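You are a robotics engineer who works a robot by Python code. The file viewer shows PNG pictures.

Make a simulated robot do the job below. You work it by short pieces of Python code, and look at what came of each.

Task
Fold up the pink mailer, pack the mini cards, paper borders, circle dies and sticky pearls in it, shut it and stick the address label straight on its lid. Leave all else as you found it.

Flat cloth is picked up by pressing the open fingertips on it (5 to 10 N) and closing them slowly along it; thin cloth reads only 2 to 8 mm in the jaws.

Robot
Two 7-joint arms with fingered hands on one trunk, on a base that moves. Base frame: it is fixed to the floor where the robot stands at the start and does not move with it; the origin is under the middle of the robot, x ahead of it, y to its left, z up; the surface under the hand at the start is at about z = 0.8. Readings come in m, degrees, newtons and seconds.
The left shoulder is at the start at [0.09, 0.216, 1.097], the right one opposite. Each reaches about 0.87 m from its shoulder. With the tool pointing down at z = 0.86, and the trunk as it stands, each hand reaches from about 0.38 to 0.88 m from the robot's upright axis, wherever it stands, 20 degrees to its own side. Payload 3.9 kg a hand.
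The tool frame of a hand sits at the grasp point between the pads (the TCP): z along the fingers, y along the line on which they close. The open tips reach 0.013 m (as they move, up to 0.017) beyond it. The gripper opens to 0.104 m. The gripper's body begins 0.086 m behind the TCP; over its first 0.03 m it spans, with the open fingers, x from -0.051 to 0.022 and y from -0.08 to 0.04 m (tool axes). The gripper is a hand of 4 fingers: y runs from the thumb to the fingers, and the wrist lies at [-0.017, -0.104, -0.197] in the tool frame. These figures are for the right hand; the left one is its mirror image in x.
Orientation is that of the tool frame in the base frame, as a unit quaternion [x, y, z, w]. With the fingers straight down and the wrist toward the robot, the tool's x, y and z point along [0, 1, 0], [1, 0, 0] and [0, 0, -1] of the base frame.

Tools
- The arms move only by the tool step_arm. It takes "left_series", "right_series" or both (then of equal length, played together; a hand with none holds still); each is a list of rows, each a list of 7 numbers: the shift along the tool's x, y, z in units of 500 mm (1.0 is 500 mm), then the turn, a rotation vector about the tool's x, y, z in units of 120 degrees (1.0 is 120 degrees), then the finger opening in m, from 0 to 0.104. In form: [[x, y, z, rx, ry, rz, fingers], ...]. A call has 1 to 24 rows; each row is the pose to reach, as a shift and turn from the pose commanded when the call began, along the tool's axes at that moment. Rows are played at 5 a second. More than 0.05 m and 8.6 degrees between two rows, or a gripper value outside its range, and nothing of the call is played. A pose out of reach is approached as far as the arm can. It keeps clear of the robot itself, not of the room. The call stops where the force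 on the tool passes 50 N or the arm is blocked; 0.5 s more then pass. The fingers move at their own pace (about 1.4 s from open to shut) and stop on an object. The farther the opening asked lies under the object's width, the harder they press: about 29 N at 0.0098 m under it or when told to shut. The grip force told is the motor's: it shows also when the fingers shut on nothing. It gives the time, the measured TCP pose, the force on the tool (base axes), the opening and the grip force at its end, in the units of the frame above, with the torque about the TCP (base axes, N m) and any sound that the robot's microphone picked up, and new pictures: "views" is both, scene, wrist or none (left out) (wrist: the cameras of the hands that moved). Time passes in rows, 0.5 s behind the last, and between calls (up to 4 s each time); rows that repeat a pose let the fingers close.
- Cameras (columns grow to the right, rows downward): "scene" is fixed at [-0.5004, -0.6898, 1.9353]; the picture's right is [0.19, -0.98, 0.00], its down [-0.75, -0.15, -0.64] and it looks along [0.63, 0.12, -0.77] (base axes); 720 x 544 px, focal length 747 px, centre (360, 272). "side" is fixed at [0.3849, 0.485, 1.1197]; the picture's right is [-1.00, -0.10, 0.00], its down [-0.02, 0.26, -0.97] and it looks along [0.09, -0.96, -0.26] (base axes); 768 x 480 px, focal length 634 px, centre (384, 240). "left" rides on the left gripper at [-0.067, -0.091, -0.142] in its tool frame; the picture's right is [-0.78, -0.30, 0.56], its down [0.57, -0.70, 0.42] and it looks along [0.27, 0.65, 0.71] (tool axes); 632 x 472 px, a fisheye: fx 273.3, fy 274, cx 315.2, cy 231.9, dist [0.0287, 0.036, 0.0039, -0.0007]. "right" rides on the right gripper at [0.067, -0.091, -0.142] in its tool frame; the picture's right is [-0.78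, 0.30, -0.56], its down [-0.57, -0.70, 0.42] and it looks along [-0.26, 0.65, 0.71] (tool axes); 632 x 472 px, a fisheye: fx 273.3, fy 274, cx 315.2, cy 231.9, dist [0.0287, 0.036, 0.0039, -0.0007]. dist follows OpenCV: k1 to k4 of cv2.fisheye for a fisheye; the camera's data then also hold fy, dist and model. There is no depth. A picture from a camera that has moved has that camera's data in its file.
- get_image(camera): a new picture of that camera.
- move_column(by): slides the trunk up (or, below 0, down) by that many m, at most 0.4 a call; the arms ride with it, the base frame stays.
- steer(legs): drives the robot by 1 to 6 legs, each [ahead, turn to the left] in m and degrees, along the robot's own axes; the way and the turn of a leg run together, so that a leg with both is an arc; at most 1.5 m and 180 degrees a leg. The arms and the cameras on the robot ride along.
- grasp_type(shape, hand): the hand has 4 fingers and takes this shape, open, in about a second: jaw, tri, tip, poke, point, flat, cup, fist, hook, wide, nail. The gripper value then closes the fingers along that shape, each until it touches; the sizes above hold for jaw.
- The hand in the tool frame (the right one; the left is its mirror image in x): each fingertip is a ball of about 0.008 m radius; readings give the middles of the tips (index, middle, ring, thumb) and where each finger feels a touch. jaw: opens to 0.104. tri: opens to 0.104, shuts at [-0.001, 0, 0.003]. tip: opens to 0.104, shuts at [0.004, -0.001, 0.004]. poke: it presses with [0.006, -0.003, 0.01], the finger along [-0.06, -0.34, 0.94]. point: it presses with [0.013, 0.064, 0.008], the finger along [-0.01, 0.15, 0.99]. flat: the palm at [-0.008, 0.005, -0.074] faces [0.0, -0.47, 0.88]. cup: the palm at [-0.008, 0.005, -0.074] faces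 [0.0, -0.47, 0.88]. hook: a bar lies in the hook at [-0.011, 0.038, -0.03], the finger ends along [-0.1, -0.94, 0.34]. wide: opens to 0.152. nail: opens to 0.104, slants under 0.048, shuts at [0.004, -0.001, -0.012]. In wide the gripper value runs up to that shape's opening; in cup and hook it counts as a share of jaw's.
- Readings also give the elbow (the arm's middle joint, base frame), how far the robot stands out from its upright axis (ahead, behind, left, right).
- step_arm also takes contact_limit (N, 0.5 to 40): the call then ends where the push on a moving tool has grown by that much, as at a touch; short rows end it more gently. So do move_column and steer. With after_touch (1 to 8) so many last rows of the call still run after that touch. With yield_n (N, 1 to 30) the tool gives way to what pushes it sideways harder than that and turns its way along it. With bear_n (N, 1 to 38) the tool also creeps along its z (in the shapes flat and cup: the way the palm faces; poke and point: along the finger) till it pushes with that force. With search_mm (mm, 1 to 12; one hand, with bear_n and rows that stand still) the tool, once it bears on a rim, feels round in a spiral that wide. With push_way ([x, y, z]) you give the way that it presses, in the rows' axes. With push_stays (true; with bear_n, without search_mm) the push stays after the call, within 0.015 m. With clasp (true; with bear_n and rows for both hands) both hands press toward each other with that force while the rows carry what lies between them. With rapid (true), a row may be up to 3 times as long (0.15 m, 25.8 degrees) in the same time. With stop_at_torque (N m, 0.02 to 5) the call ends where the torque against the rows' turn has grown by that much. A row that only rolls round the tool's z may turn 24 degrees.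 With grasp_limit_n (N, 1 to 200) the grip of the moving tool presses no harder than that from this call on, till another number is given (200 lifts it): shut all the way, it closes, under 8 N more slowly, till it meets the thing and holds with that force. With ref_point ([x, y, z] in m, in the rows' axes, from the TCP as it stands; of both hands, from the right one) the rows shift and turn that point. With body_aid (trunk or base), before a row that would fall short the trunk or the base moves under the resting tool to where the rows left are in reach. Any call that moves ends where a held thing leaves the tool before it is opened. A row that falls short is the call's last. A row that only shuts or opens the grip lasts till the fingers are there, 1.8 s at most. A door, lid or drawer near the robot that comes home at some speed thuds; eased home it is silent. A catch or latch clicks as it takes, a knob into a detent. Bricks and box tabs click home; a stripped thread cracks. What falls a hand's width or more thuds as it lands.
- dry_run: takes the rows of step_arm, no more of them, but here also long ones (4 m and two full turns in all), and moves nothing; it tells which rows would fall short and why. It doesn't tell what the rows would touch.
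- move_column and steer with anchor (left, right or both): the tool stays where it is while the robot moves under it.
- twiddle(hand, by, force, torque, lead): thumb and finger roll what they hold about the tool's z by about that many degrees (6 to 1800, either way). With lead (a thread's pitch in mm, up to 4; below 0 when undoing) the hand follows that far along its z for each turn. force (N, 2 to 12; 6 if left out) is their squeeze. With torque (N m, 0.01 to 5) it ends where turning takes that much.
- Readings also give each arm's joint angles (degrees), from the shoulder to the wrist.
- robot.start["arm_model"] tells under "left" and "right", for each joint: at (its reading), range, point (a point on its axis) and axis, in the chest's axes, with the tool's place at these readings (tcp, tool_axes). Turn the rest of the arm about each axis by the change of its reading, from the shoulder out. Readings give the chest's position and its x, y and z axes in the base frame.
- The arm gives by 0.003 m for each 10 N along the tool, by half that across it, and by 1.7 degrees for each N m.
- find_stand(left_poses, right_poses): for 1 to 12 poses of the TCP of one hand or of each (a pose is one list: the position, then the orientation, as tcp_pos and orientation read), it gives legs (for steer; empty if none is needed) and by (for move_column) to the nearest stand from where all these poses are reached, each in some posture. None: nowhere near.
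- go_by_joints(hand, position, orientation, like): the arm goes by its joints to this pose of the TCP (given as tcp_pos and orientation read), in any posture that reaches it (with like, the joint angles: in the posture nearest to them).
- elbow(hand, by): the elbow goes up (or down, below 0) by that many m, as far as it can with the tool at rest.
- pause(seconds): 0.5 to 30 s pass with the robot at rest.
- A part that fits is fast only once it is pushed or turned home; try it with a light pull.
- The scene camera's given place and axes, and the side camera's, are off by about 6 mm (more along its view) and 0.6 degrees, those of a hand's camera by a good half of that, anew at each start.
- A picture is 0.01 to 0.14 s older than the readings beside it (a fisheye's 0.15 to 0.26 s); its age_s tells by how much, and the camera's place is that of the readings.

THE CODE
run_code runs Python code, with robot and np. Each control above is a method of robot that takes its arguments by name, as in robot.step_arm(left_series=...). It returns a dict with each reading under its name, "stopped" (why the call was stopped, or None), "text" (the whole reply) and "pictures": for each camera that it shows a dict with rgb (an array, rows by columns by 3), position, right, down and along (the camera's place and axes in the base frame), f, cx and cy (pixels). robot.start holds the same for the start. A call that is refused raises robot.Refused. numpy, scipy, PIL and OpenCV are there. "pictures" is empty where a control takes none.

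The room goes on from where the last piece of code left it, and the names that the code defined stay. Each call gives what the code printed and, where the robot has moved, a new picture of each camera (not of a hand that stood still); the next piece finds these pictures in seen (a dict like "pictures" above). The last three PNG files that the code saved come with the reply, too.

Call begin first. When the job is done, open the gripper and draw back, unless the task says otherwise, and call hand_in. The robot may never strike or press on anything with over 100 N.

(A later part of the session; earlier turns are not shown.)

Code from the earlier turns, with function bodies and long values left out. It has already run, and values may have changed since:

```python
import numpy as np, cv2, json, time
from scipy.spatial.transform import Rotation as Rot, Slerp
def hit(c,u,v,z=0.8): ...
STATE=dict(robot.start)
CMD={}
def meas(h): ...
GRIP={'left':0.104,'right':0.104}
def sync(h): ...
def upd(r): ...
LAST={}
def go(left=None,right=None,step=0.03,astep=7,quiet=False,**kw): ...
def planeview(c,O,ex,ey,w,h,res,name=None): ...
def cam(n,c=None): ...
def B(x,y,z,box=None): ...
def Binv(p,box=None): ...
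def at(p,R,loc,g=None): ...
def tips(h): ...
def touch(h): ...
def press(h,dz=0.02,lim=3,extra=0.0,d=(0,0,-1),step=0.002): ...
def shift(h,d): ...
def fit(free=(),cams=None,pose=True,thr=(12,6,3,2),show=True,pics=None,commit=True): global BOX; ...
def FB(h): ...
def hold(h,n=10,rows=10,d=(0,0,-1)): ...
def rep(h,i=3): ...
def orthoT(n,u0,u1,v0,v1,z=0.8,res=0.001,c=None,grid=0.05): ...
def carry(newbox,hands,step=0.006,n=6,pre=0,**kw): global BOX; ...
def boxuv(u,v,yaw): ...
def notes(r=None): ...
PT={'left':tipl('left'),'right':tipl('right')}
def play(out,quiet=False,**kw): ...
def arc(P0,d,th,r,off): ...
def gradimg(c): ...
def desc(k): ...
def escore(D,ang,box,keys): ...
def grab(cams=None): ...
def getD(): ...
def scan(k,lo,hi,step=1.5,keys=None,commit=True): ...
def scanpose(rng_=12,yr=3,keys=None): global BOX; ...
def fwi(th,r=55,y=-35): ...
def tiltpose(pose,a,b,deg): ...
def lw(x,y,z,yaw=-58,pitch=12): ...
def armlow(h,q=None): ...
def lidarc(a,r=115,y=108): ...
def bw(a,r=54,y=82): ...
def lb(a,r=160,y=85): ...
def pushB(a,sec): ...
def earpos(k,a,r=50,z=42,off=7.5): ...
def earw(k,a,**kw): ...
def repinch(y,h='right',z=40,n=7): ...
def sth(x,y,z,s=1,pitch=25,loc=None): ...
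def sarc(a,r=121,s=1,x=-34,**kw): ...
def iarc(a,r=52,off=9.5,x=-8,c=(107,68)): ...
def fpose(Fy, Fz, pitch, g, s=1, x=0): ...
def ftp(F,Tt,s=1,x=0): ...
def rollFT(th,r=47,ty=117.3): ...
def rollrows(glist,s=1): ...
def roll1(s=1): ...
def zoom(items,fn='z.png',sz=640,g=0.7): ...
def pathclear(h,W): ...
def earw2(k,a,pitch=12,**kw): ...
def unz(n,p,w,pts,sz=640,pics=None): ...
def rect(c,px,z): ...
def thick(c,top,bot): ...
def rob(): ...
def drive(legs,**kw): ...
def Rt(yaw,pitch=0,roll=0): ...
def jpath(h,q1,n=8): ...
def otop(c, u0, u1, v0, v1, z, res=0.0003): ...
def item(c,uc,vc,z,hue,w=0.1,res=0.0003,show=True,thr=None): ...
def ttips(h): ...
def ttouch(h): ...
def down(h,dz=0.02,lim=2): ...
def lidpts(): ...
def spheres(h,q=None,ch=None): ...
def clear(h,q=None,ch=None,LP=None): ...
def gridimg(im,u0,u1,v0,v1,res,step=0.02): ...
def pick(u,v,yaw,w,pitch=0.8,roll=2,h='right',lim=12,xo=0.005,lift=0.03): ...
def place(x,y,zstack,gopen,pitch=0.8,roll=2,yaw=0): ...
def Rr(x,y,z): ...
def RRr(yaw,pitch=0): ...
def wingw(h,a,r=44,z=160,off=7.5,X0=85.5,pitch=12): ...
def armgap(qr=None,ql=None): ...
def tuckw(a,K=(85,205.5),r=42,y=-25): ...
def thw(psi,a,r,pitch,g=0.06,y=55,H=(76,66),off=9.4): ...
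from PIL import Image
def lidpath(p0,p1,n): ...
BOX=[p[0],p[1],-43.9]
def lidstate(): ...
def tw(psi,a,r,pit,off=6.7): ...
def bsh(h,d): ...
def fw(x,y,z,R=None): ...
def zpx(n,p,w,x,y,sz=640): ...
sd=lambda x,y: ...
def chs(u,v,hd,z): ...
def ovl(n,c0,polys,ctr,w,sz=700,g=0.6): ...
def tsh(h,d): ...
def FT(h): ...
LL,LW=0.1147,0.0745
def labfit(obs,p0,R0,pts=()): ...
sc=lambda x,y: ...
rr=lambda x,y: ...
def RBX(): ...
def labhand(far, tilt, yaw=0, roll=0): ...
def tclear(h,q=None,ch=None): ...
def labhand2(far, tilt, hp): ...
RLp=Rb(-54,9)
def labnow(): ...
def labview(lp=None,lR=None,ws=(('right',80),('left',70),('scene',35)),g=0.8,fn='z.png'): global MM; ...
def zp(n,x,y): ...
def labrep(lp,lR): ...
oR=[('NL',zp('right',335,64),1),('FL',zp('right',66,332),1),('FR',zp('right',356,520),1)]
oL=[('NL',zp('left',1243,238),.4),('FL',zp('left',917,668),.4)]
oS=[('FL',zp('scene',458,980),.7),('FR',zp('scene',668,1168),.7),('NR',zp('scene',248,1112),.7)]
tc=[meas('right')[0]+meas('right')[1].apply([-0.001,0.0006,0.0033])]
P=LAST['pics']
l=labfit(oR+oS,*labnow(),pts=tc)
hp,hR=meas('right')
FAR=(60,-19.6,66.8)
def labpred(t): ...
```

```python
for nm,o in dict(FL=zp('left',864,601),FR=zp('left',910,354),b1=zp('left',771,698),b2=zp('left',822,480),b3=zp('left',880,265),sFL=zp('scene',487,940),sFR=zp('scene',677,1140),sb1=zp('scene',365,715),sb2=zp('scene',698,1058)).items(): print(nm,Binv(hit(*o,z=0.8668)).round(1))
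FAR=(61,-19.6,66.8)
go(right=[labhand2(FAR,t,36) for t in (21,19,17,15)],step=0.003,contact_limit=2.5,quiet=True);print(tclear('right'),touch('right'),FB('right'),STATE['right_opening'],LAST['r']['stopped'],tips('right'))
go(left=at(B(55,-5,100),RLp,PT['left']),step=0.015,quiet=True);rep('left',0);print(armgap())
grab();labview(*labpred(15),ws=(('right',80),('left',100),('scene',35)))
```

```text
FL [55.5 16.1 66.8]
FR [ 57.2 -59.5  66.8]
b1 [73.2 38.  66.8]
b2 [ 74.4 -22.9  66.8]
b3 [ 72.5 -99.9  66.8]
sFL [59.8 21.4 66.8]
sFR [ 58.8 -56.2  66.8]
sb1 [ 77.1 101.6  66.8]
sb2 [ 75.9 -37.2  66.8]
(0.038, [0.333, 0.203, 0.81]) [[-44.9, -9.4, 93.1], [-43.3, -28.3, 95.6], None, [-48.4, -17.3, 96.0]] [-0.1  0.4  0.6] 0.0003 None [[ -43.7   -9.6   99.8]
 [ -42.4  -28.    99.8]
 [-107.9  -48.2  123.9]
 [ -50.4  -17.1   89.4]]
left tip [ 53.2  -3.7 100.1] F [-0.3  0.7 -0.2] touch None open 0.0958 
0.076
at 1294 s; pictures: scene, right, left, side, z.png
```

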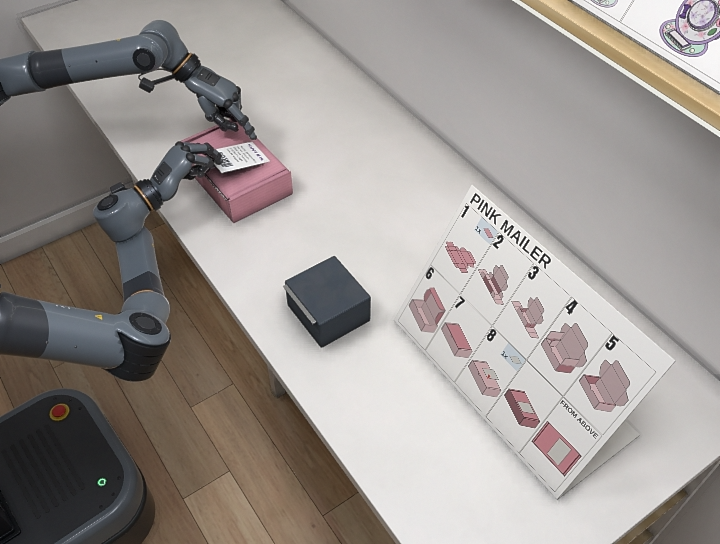

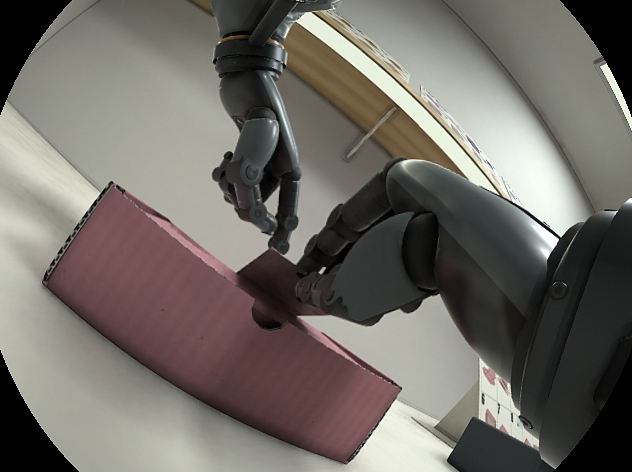

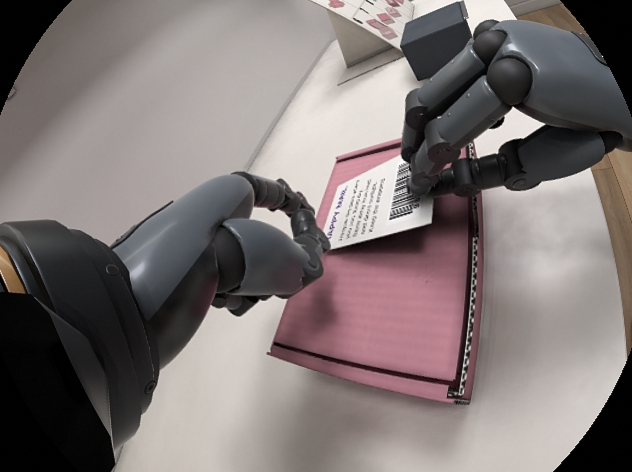

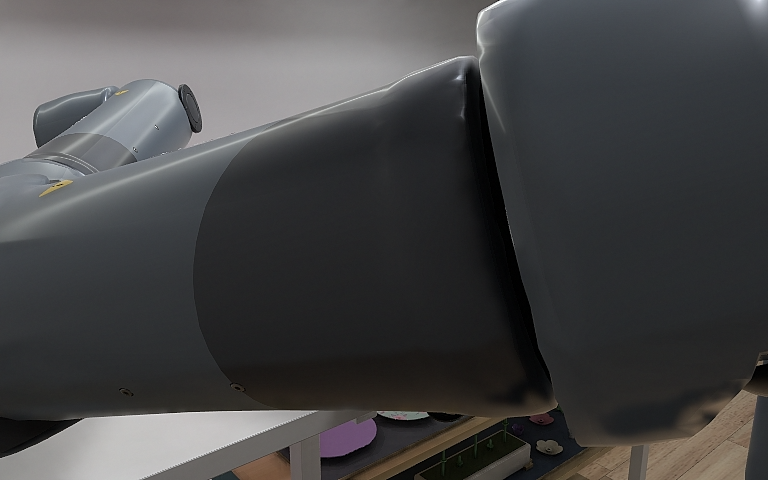

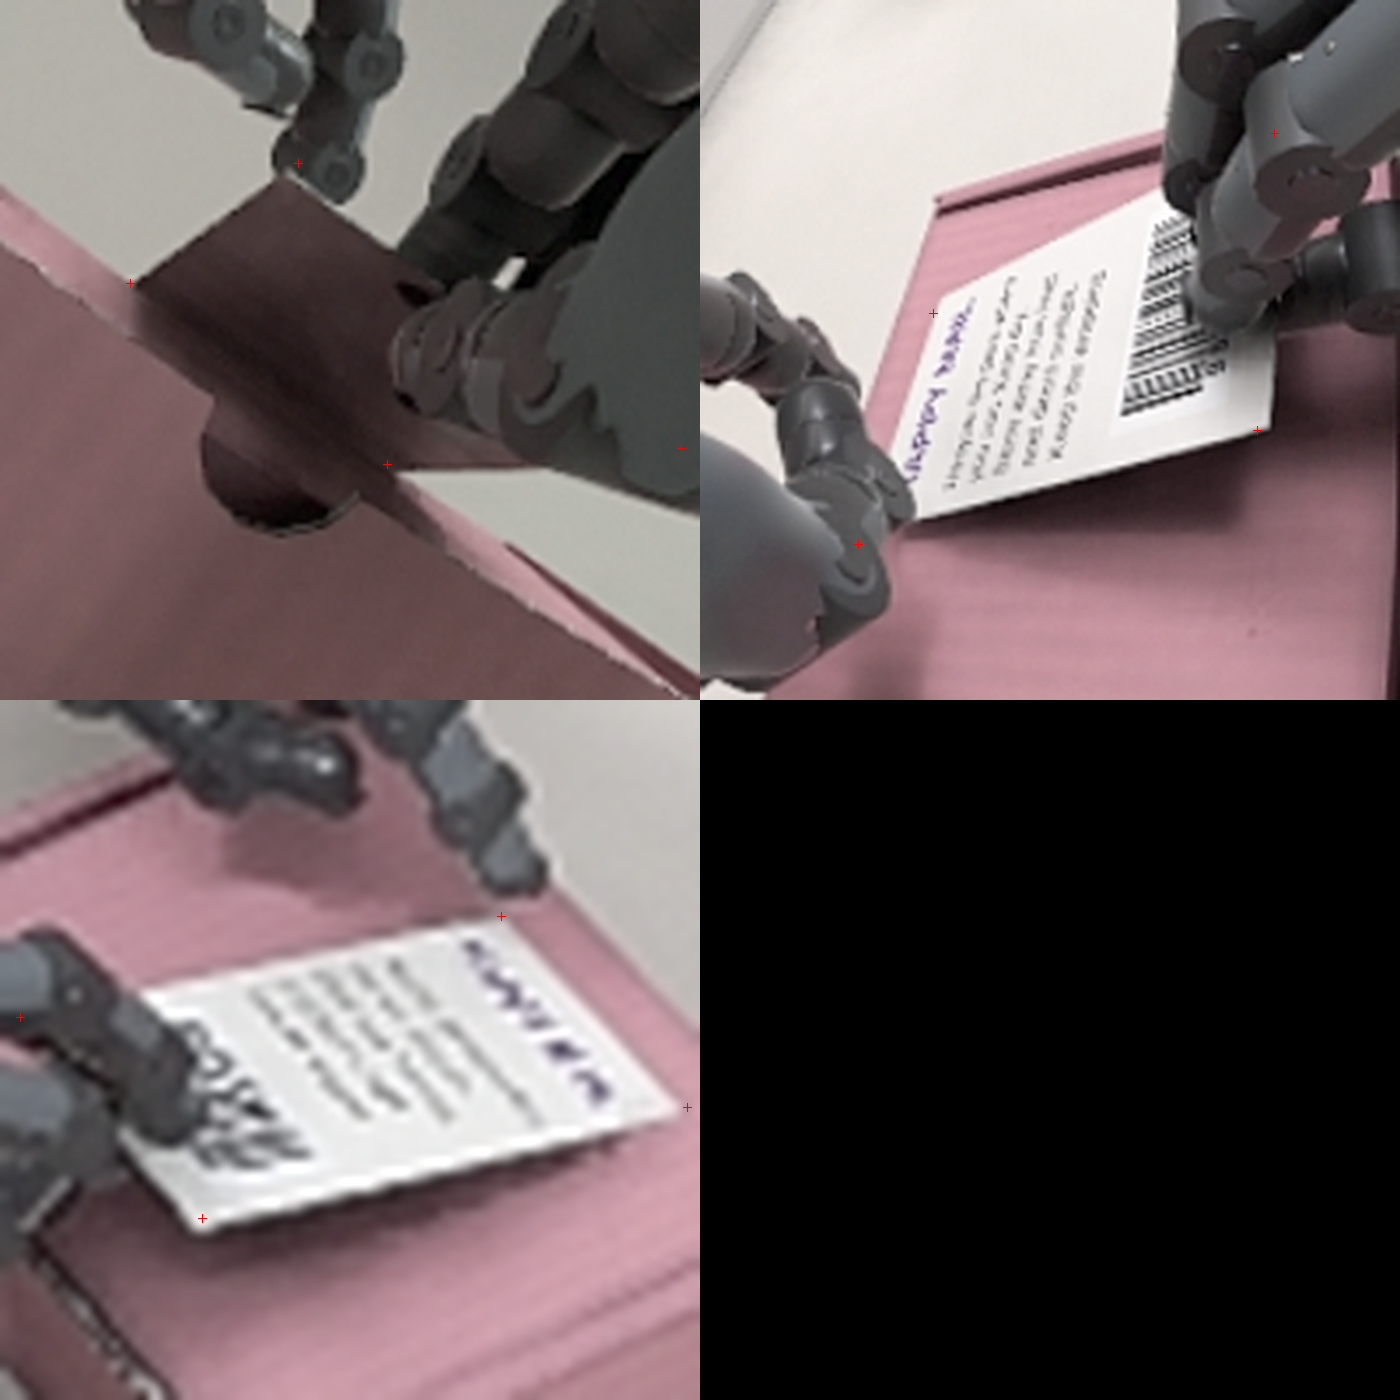

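```python
go(left=at(B(48,-20,86),RLp,PT['left']),step=0.008,quiet=True);rep('left',0);print(armgap())
press('left',dz=0.014,lim=1.5,step=0.0015)
hold('left',n=2.5,rows=6)
print(touch('right'),FB('right'))
grab();labview(*labpred(15),ws=(('right',80),('left',100),('scene',35)))
```

```text
left tip [ 48.9 -17.7  87.1] F [0.2 0.3 0.5] touch None open 0.0958 
0.059
left contact F [-0.2, 0.2, 1.0] tip [ 48.6 -19.8  77.6] touch [[46.8, -19.7, 71.6], None, None, None]
hold left [0.4 0.4 3. ] [ 48.2 -19.7  77.2] [[45.8, -19.8, 70.8], None, None, None] None
[[-44.6, -9.2, 95.4], [-44.6, -28.2, 94.8], None, [-48.4, -17.2, 95.8]] [ 0.3 -0.4  0.4]
at 1299 s; pictures: scene, left, side, z.png
```

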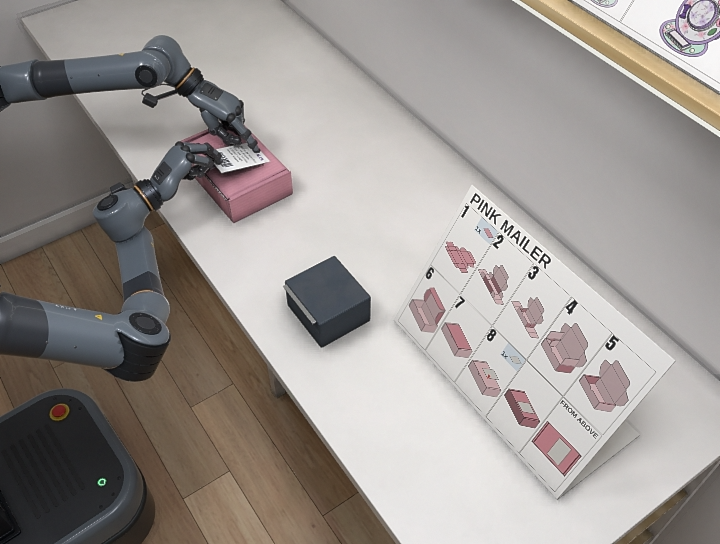

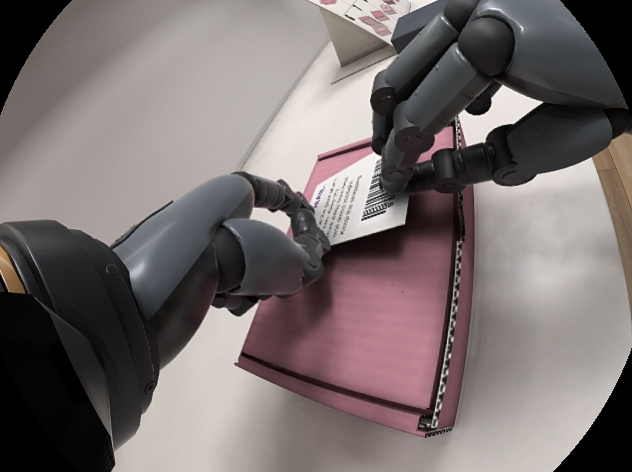

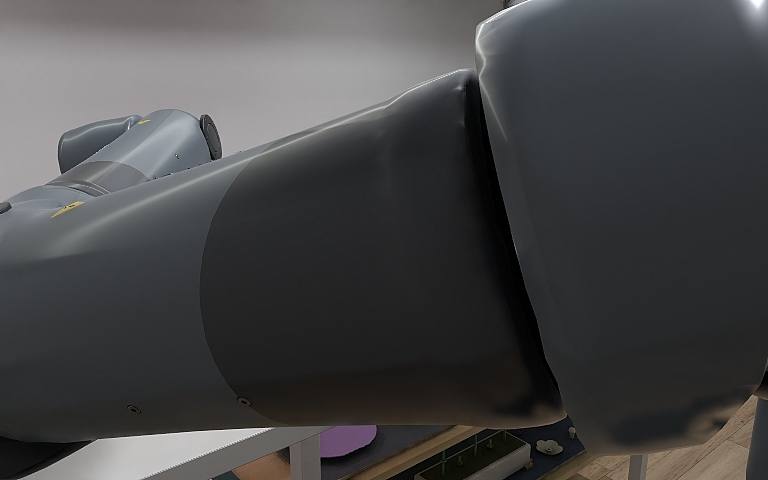

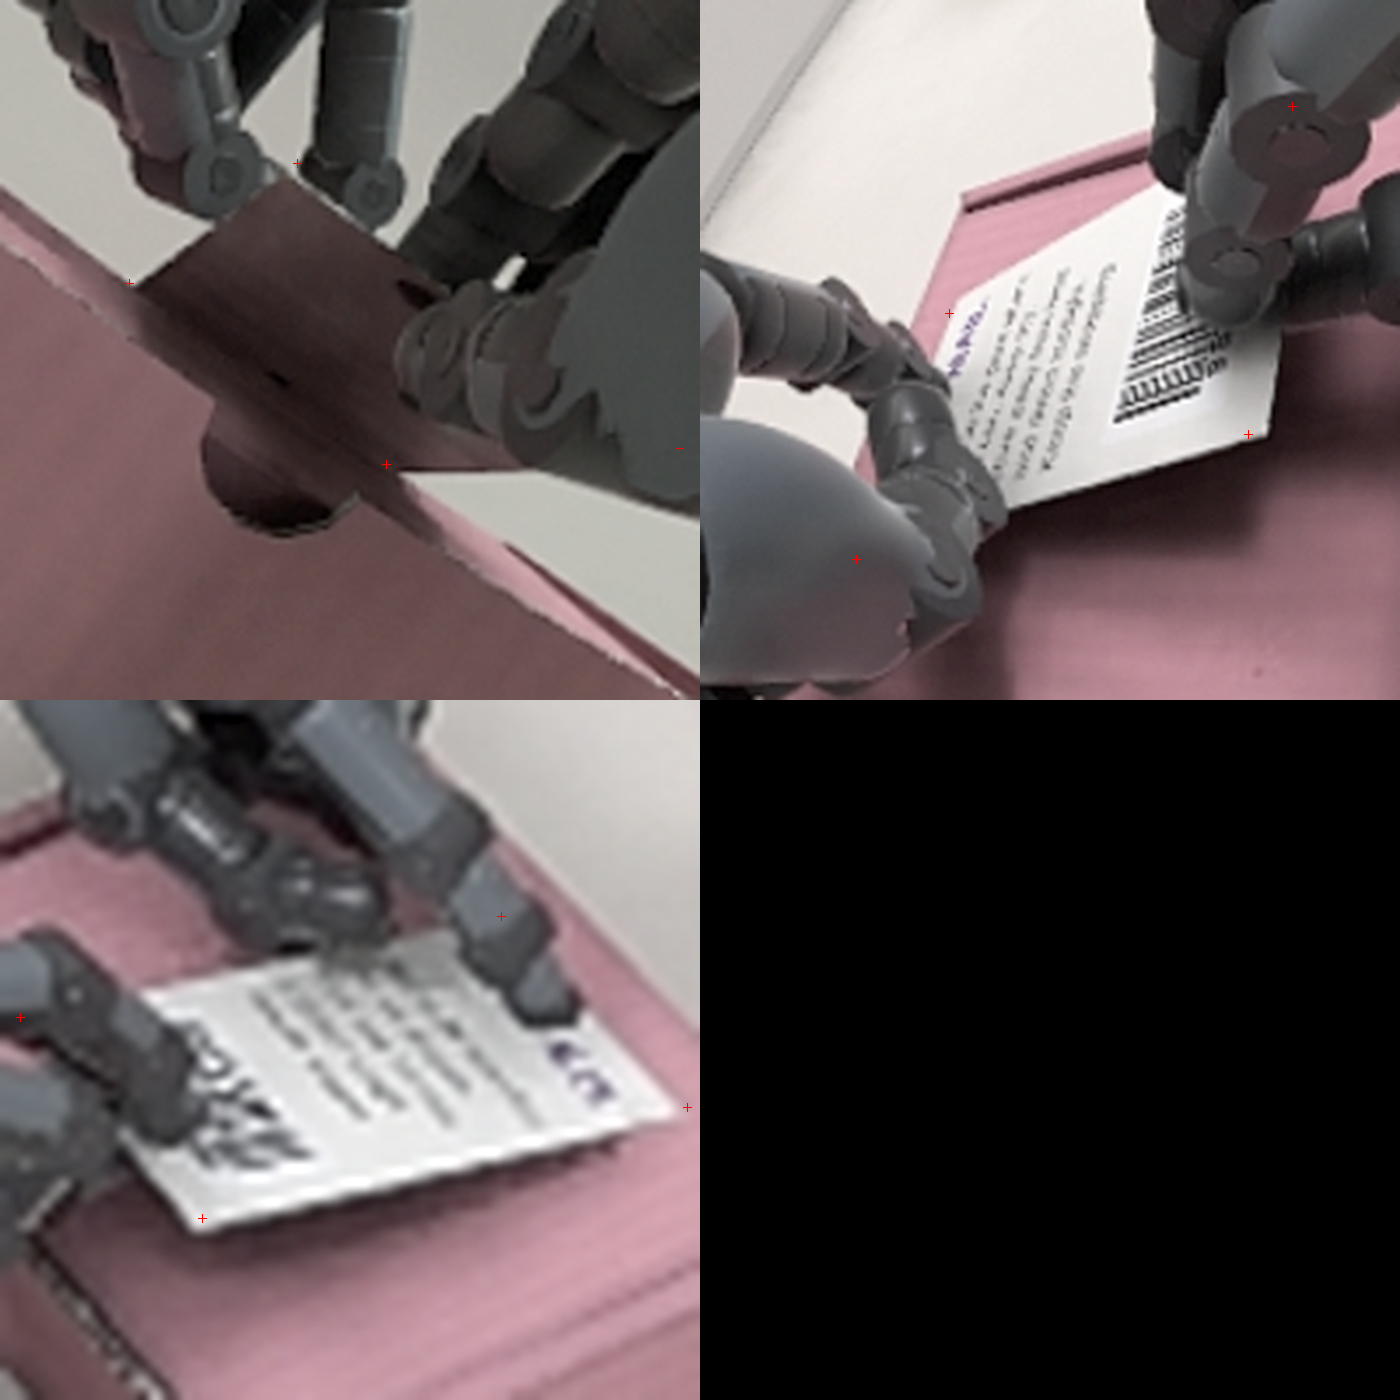

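```python
sync('right')
p1=bsh('right',(0,0,3))[0]
go(right=[(p1,None,0.016)]*3,quiet=True);print(tips('right'),touch('right'),FB('right'),FB('left'),touch('left'))
go(right=[bsh('right',(-8,0,-1)),bsh('right',(-16,0,0)),bsh('right',(-35,0,8))],step=0.002,quiet=True);print(tips('right'),touch('right'),FB('right'),FB('left'),touch('left'),tclear('right'))
def labflat():
    Rl=RBX()*Rot.from_euler('y',-1.8,degrees=True);return B(0.5,-19.6,65),Rl
grab();labview(*labflat(),ws=(('right',80),('left',100),('scene',35)))
```

```text
[[ -39.1   -8.5  110.5]
 [ -37.9  -27.1  111.1]
 [-104.8  -48.2  121.9]
 [ -54.9  -18.7   80.7]] None [0.3 0.4 0.1] [-0.6 -0.1  2.3] [[46.7, -20.3, 70.3], None, None, None]
[[ -73.7   -7.4  119.3]
 [ -72.5  -26.1  119.9]
 [-134.4  -47.1  127.9]
 [ -88.9  -16.8   90.8]] None [0.7 0.5 0.7] [0.3 0.1 2.2] [[47.7, -20.3, 65.9], None, None, None] (0.074, [0.297, 0.211, 0.819])
at 1305 s; pictures: scene, right, left, side, z.png
```

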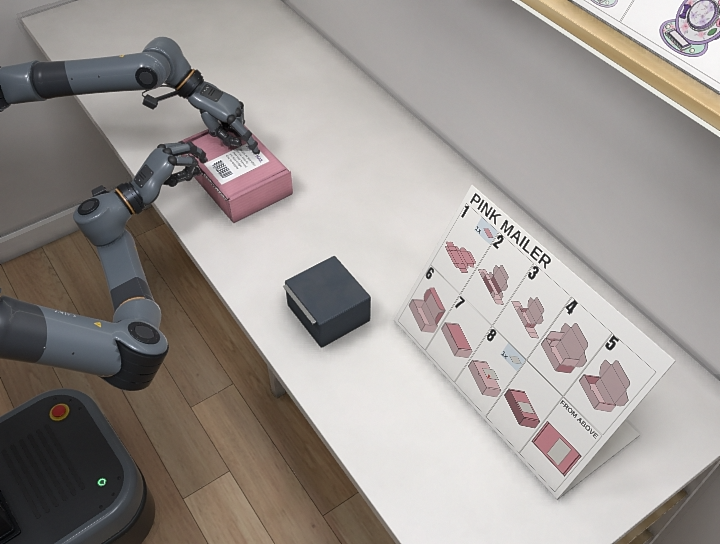

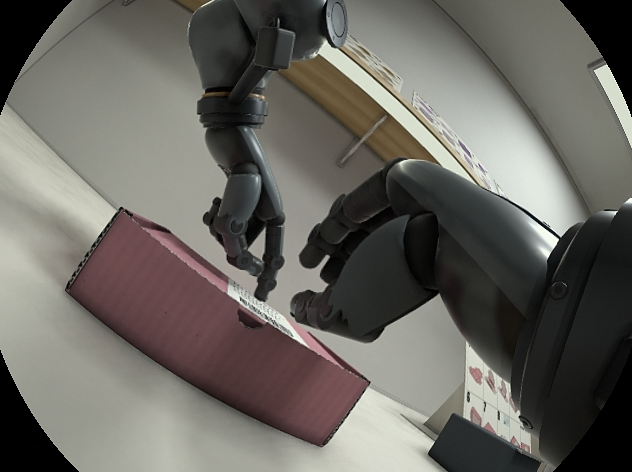

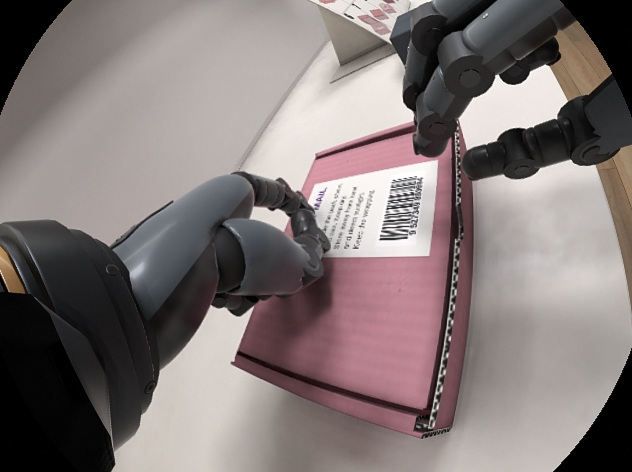

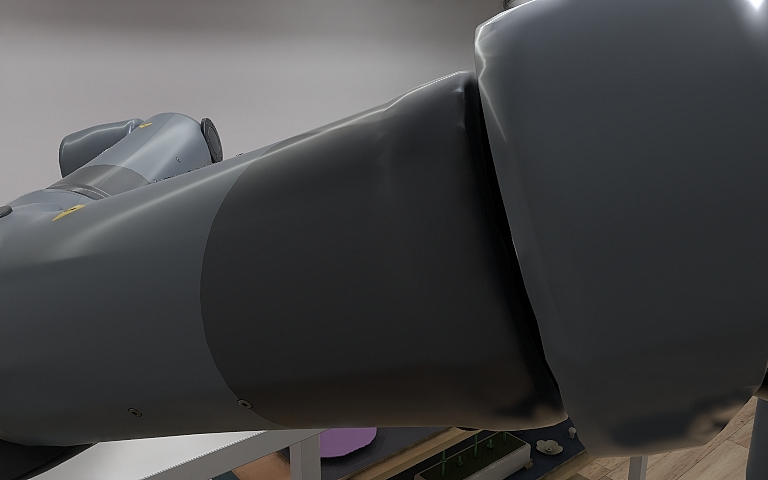

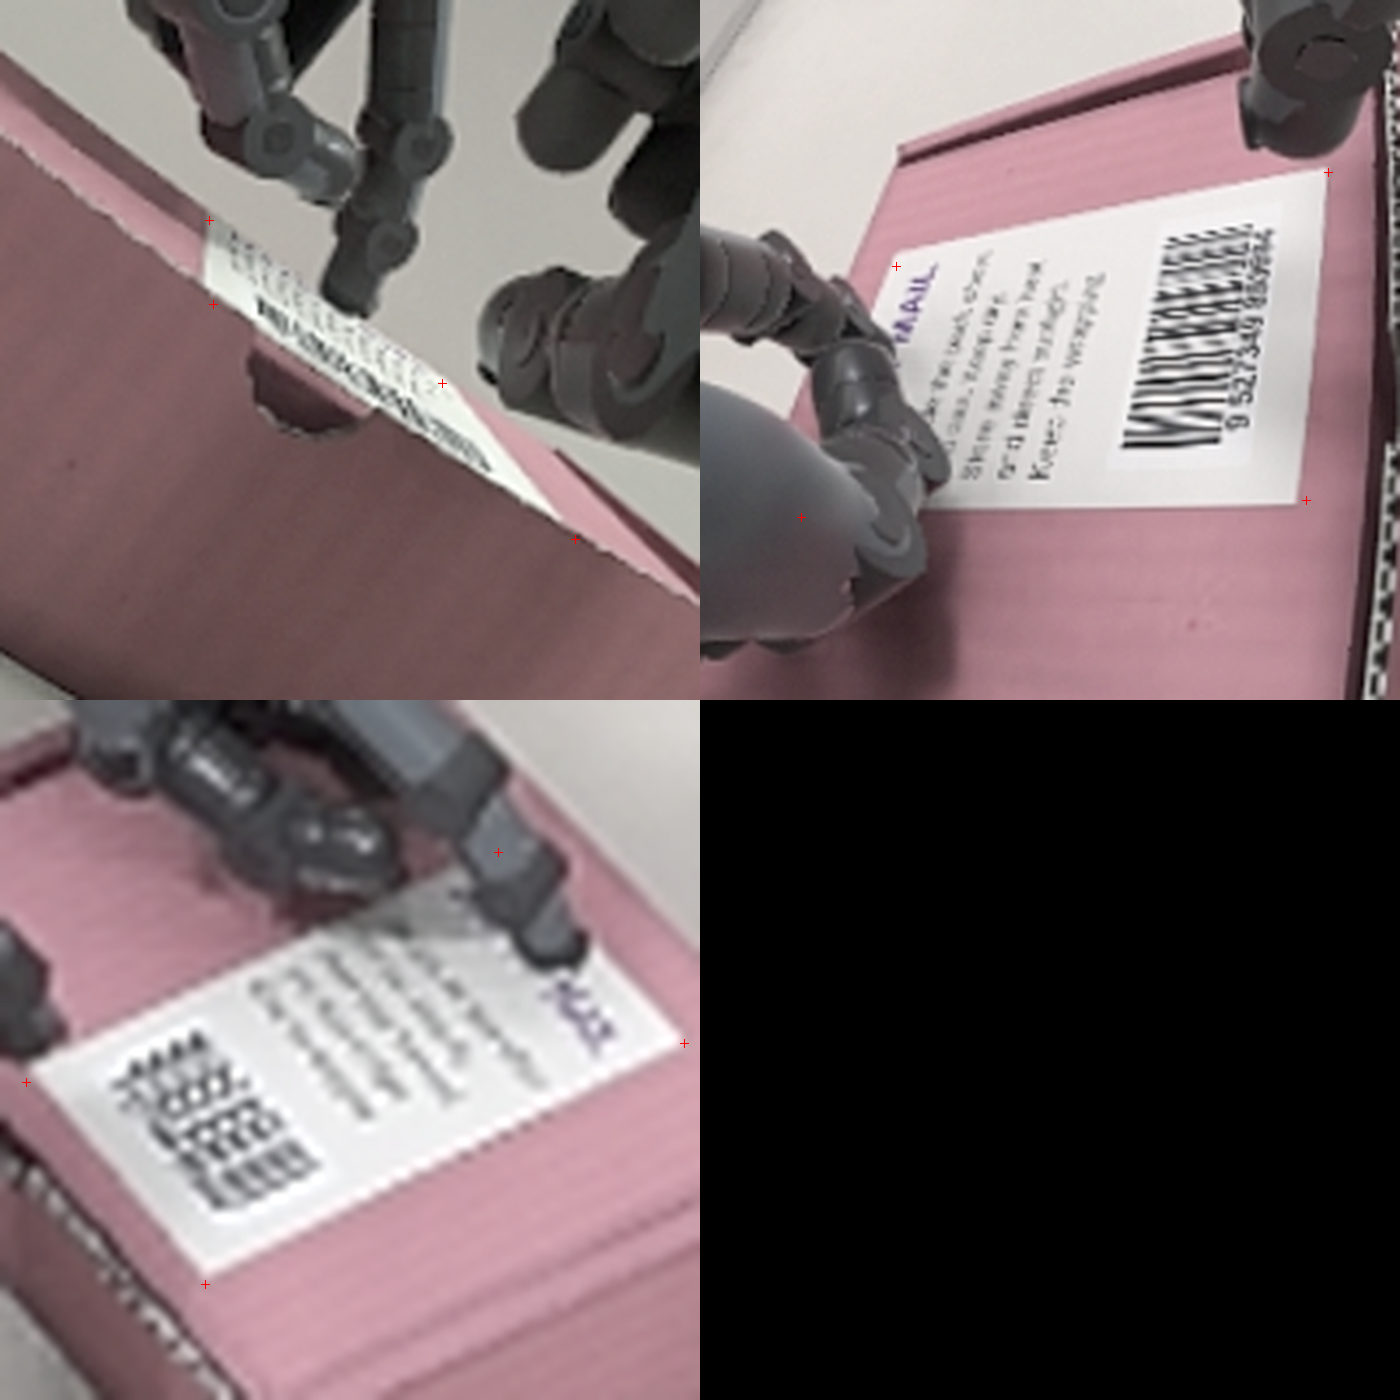

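```python
sync('left');sync('right')
go(left=[bsh('left',(0,0,15)),at(B(85,10,130),RLp,PT['left'])],right=[bsh('right',(-20,0,15)),bsh('right',(-60,-60,50))],step=0.012,quiet=True)
grab()
def lidview(n,c0=None,res=0.00025):
    c=cam(n,LAST['pics'][n] if c0 is None else c0)
    O=B(85,120,67.5);ex=(B(0,-1000,0)-B(0,0,0));ey=(B(-1000,0,-30)-B(0,0,0));ey/=np.linalg.norm(ey)
    return planeview(c,O,ex,ey,0.24,0.17,res)
Image.fromarray(np.vstack([lidview('left'),lidview('scene')])).save('o.png')
```

```text
at 1307 s; pictures: scene, right, left, side, o.png
```

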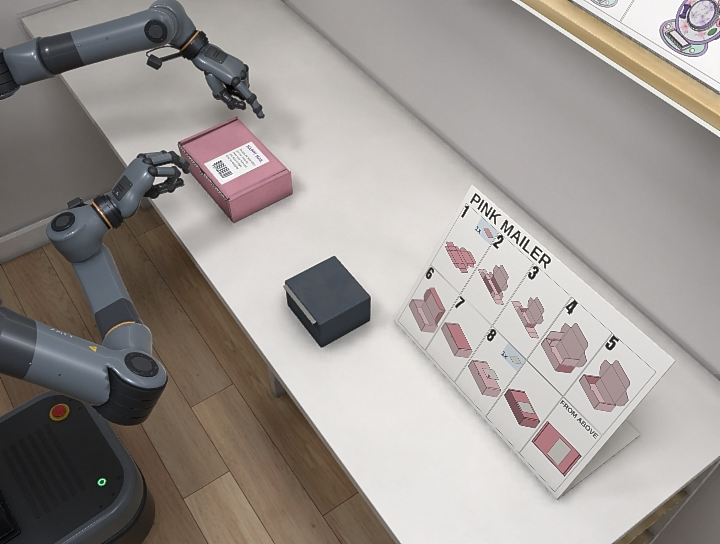

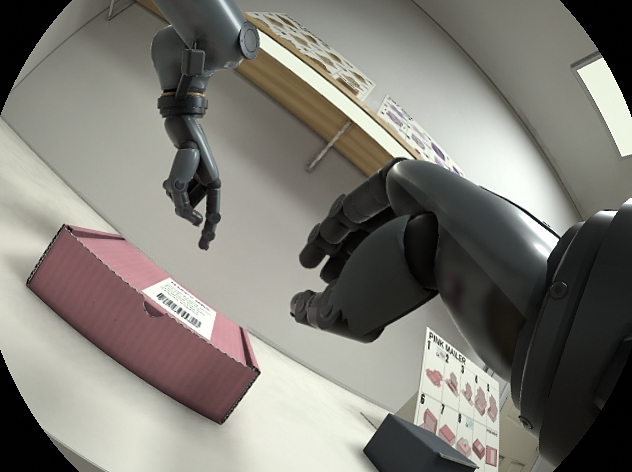

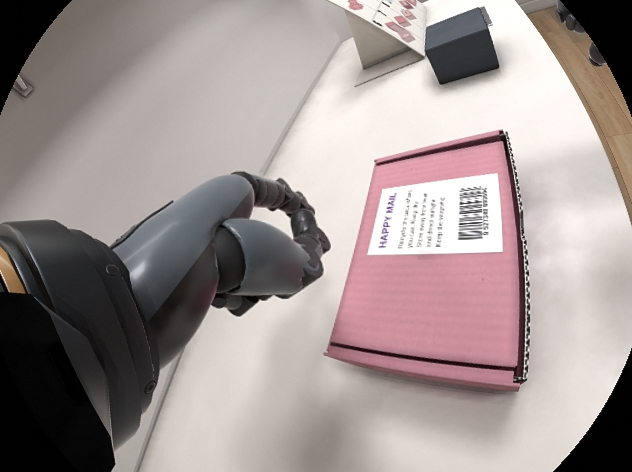

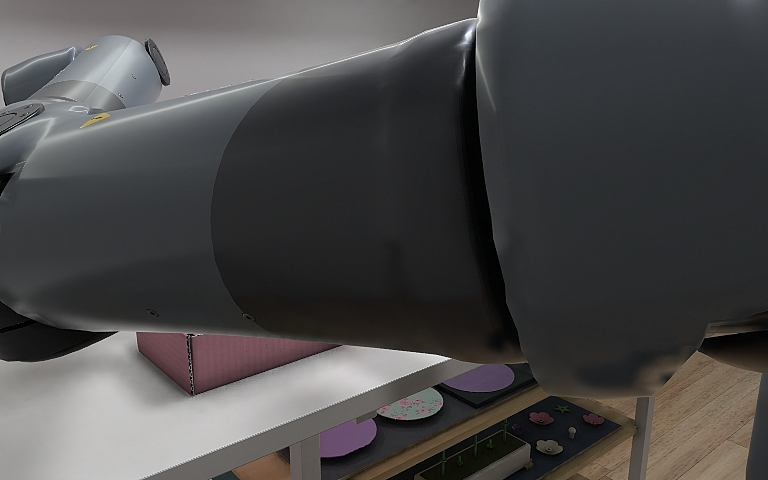

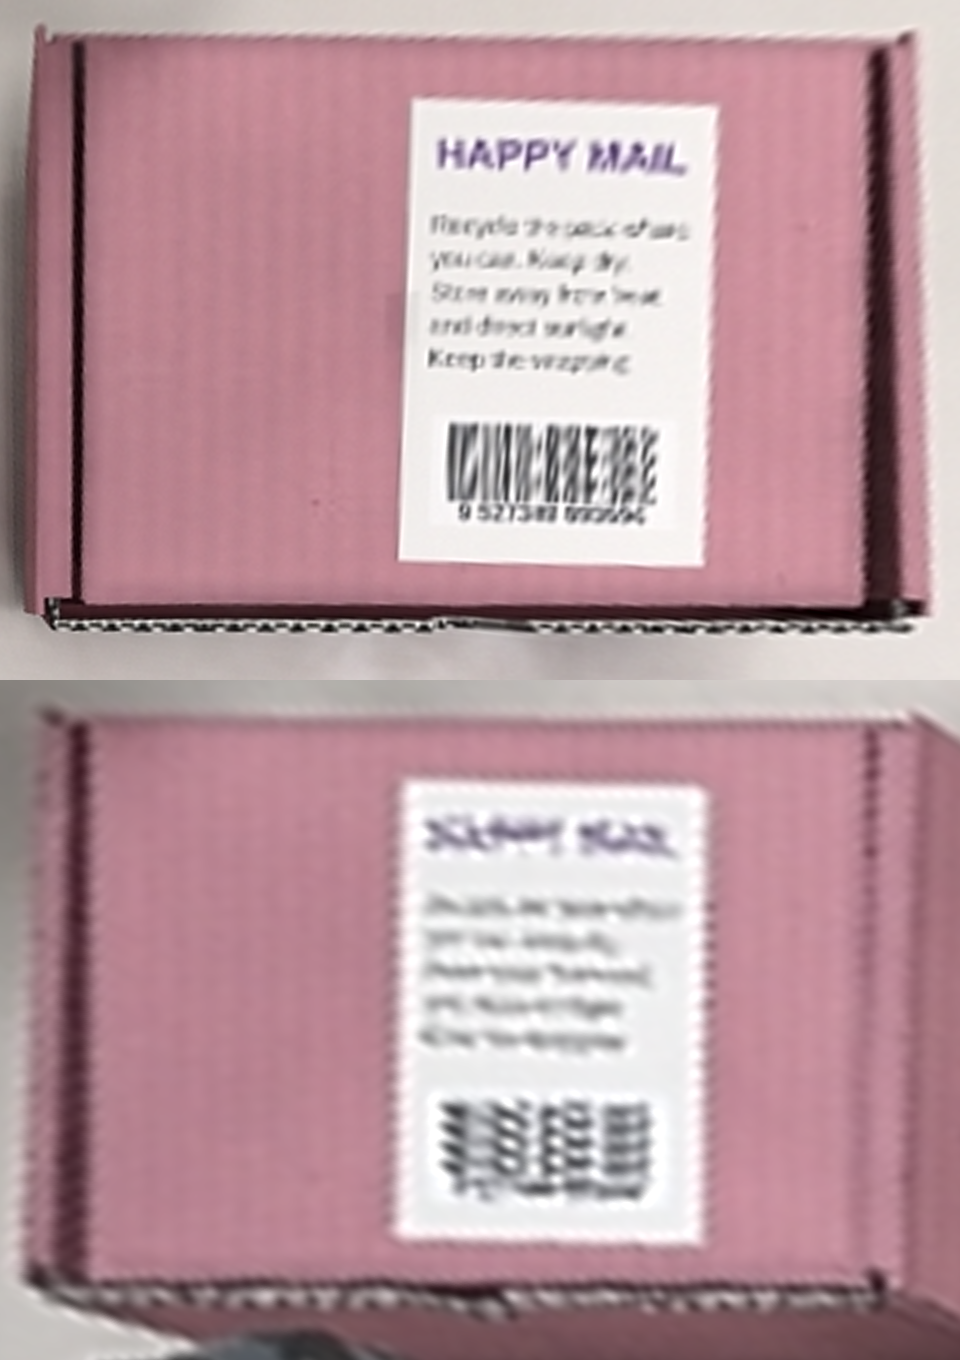

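```python
def lidz(x): return 66.6-(74-x)*np.tan(np.radians(1.5))
def dab(x,y,n=6,rows=7):
    z=lidz(x)+8.5
    go(left=at(B(x,y,z+7),RLp,PT['left']),step=0.015,quiet=True)
    go(left=shift('left',(0,0,-0.013)),step=0.002,contact_limit=2,quiet=True);z0=tips('left')[0][2]
    R=CMD['left'][1];pw=[float(v) for v in R.inv().apply([0,0,-1.])]
    r=upd(robot.step_arm(left_series=[[0,0,0,0,0,0,GRIP['left']]]*rows,bear_n=n,push_way=pw));LAST['r']=r;sync('left')
    print((x,y),'z0',z0,'tip',tips('left')[0],'F',FB('left'),touch('left'),r['stopped'],notes(r))
    go(left=shift('left',(0,0,0.011)),step=0.006,quiet=True)
go(left=at(B(20,-10,105),RLp,PT['left']),step=0.02,quiet=True)
dab(2,-20,6,10)
dab(2,-20,9,10)
grab();Image.fromarray(np.vstack([lidview('left'),lidview('scene')])).save('o.png')
```

```text
(2, -20) z0 72.7 tip [  2.4 -19.2  71. ] F [-0.5  0.5  5.5] [[1.9, -19.2, 65.5], None, None, None] None []
(2, -20) z0 72.5 tip [  2.5 -18.9  70.2] F [-0.   2.1  9.2] [[3.2, -19.8, 65.7], None, None, None] None []
at 1320 s; pictures: scene, left, side, o.png
```

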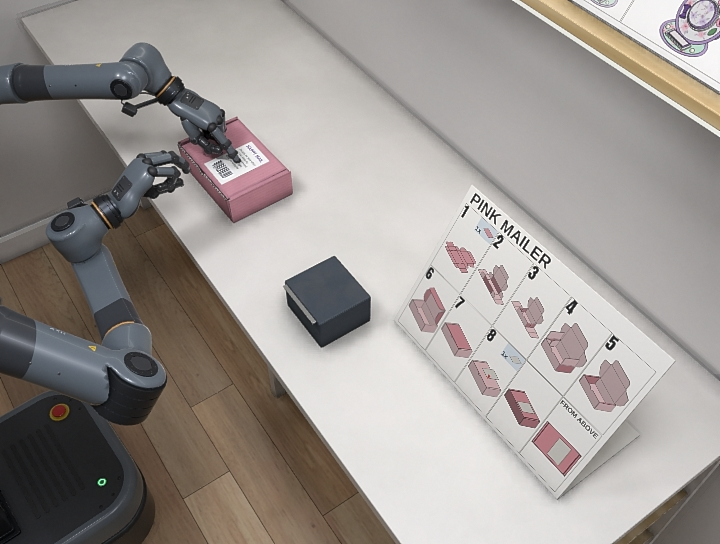

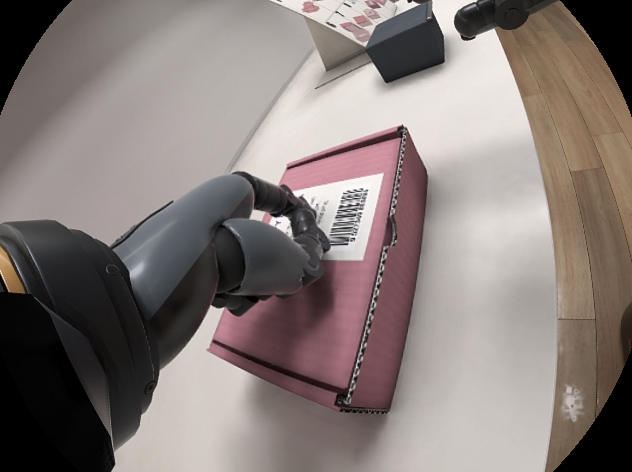

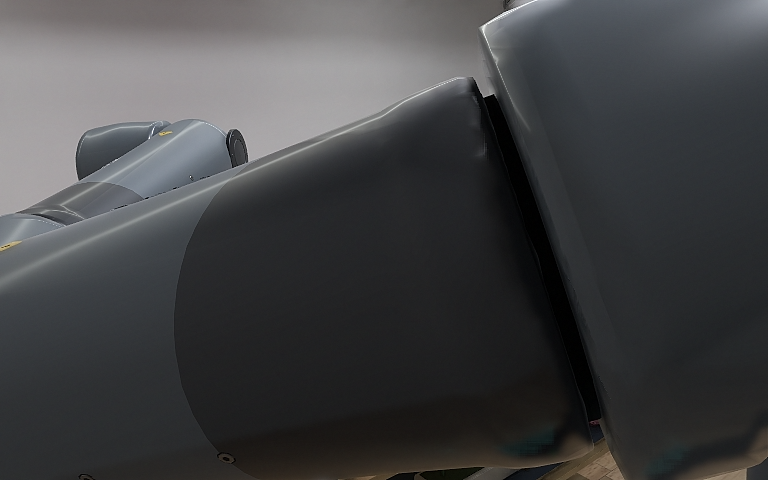

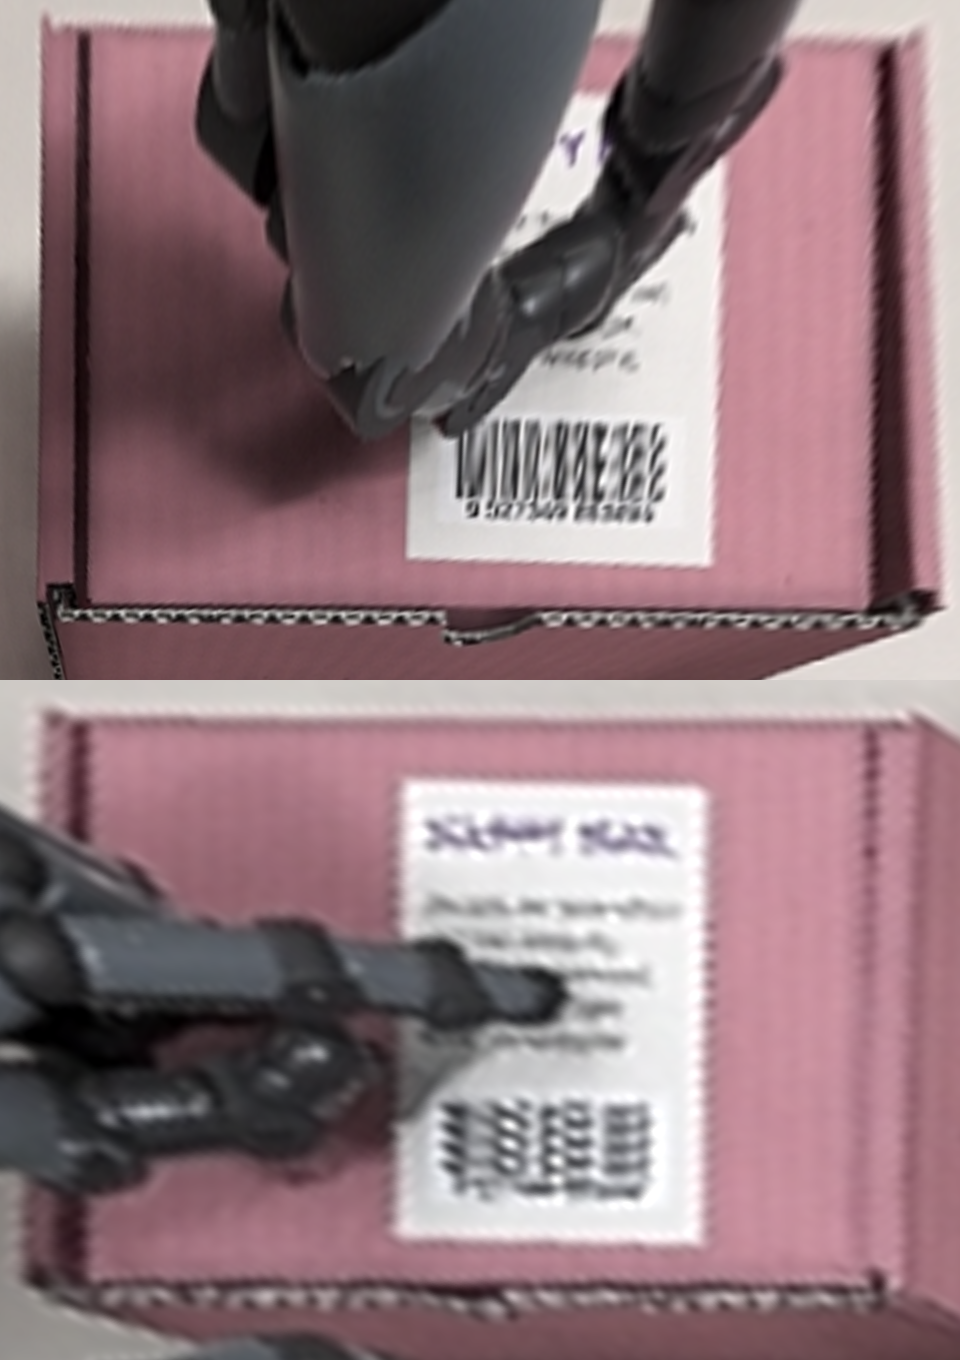

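```python
sync('right');go(right=(bsh('right',(-10,-120,30))[0],None,0.06),step=0.03,quiet=True);print(armgap(),tclear('right'))
rowsX=[(48,[7,-20,-47]),(25,[-47,-20,7]),(2,[7,-47]),(-21,[-47,-20,7]),(-44,[8,-19,-46])]
for x,ys in rowsX:
    for y in ys: dab(x,y,6.5,7)
print(armgap())
go(left=[bsh('left',(0,0,20)),at(B(85,10,130),RLp,PT['left'])],step=0.02,quiet=True)
grab();Image.fromarray(np.vstack([lidview('left'),lidview('scene')])).save('o.png')
```

```text
0.232 (0.166, [0.232, 0.013, 0.903])
(48, 7) z0 74.1 tip [47.1  7.6 72.3] F [-0.8  0.6  6.6] [[46.5, 7.5, 66.6], None, None, None] None []
(48, -20) z0 74.1 tip [ 47.4 -21.   72.7] F [-0.5  1.1  6.2] [[47.8, -20.9, 67.9], None, None, None] None []
(48, -47) z0 74.1 tip [ 47.2 -47.2  73.1] F [0.8 0.2 4.8] [[47.5, -47.0, 67.3], None, None, None] None []
(25, -47) z0 72.4 tip [ 25.6 -48.3  71.9] F [-0.4  1.1  5.6] [[25.7, -48.2, 66.6], None, None, None] None []
(25, -20) z0 71.7 tip [ 23.7 -21.   72.2] F [-0.5  0.9  5.3] [[24.6, -21.6, 68.6], None, None, None] None []
(25, 7) z0 73.0 tip [24.7  8.6 73.3] F [-0.4  1.   5.5] [[24.7, 8.7, 68.2], None, None, None] None []
(2, 7) z0 71.2 tip [ 2.2  5.6 69.8] F [-0.7  1.1  7.4] [[1.8, 6.2, 65.7], None, None, None] None []
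(2, -47) z0 72.5 tip [  1.6 -48.5  70.1] F [-0.2  0.5  6. ] [[2.5, -49.7, 64.3], None, None, None] None []
(-21, -47) z0 71.2 tip [-20.8 -46.6  70.9] F [-1.4  0.6  6.3] [[-20.4, -46.0, 64.6], None, None, None] None []
(-21, -20) z0 71.5 tip [-20.9 -20.8  69.7] F [-1.4  0.5  5.3] [[-21.8, -21.2, 65.0], None, None, None] None []
(-21, 7) z0 71.3 tip [-22.6   7.8  69.8] F [-0.7  0.9  6.7] [[-22.3, 7.5, 64.6], None, None, None] None []
(-44, 8) z0 69.1 tip [-45.    7.3  68.4] F [-0.3  0.7  6.7] [[-43.9, 6.9, 63.4], None, None, None] None []
(-44, -19) z0 70.9 tip [-44.8 -22.1  69.4] F [-0.7  0.9  6.7] [[-44.4, -21.2, 64.1], None, None, None] None []
(-44, -46) z0 71.2 tip [-45.1 -43.7  69.1] F [ 0.2 -0.2  5.5] [[-44.8, -44.9, 64.3], None, None, None] None []
0.188
at 1399 s; pictures: scene, right, left, side, o.png
```

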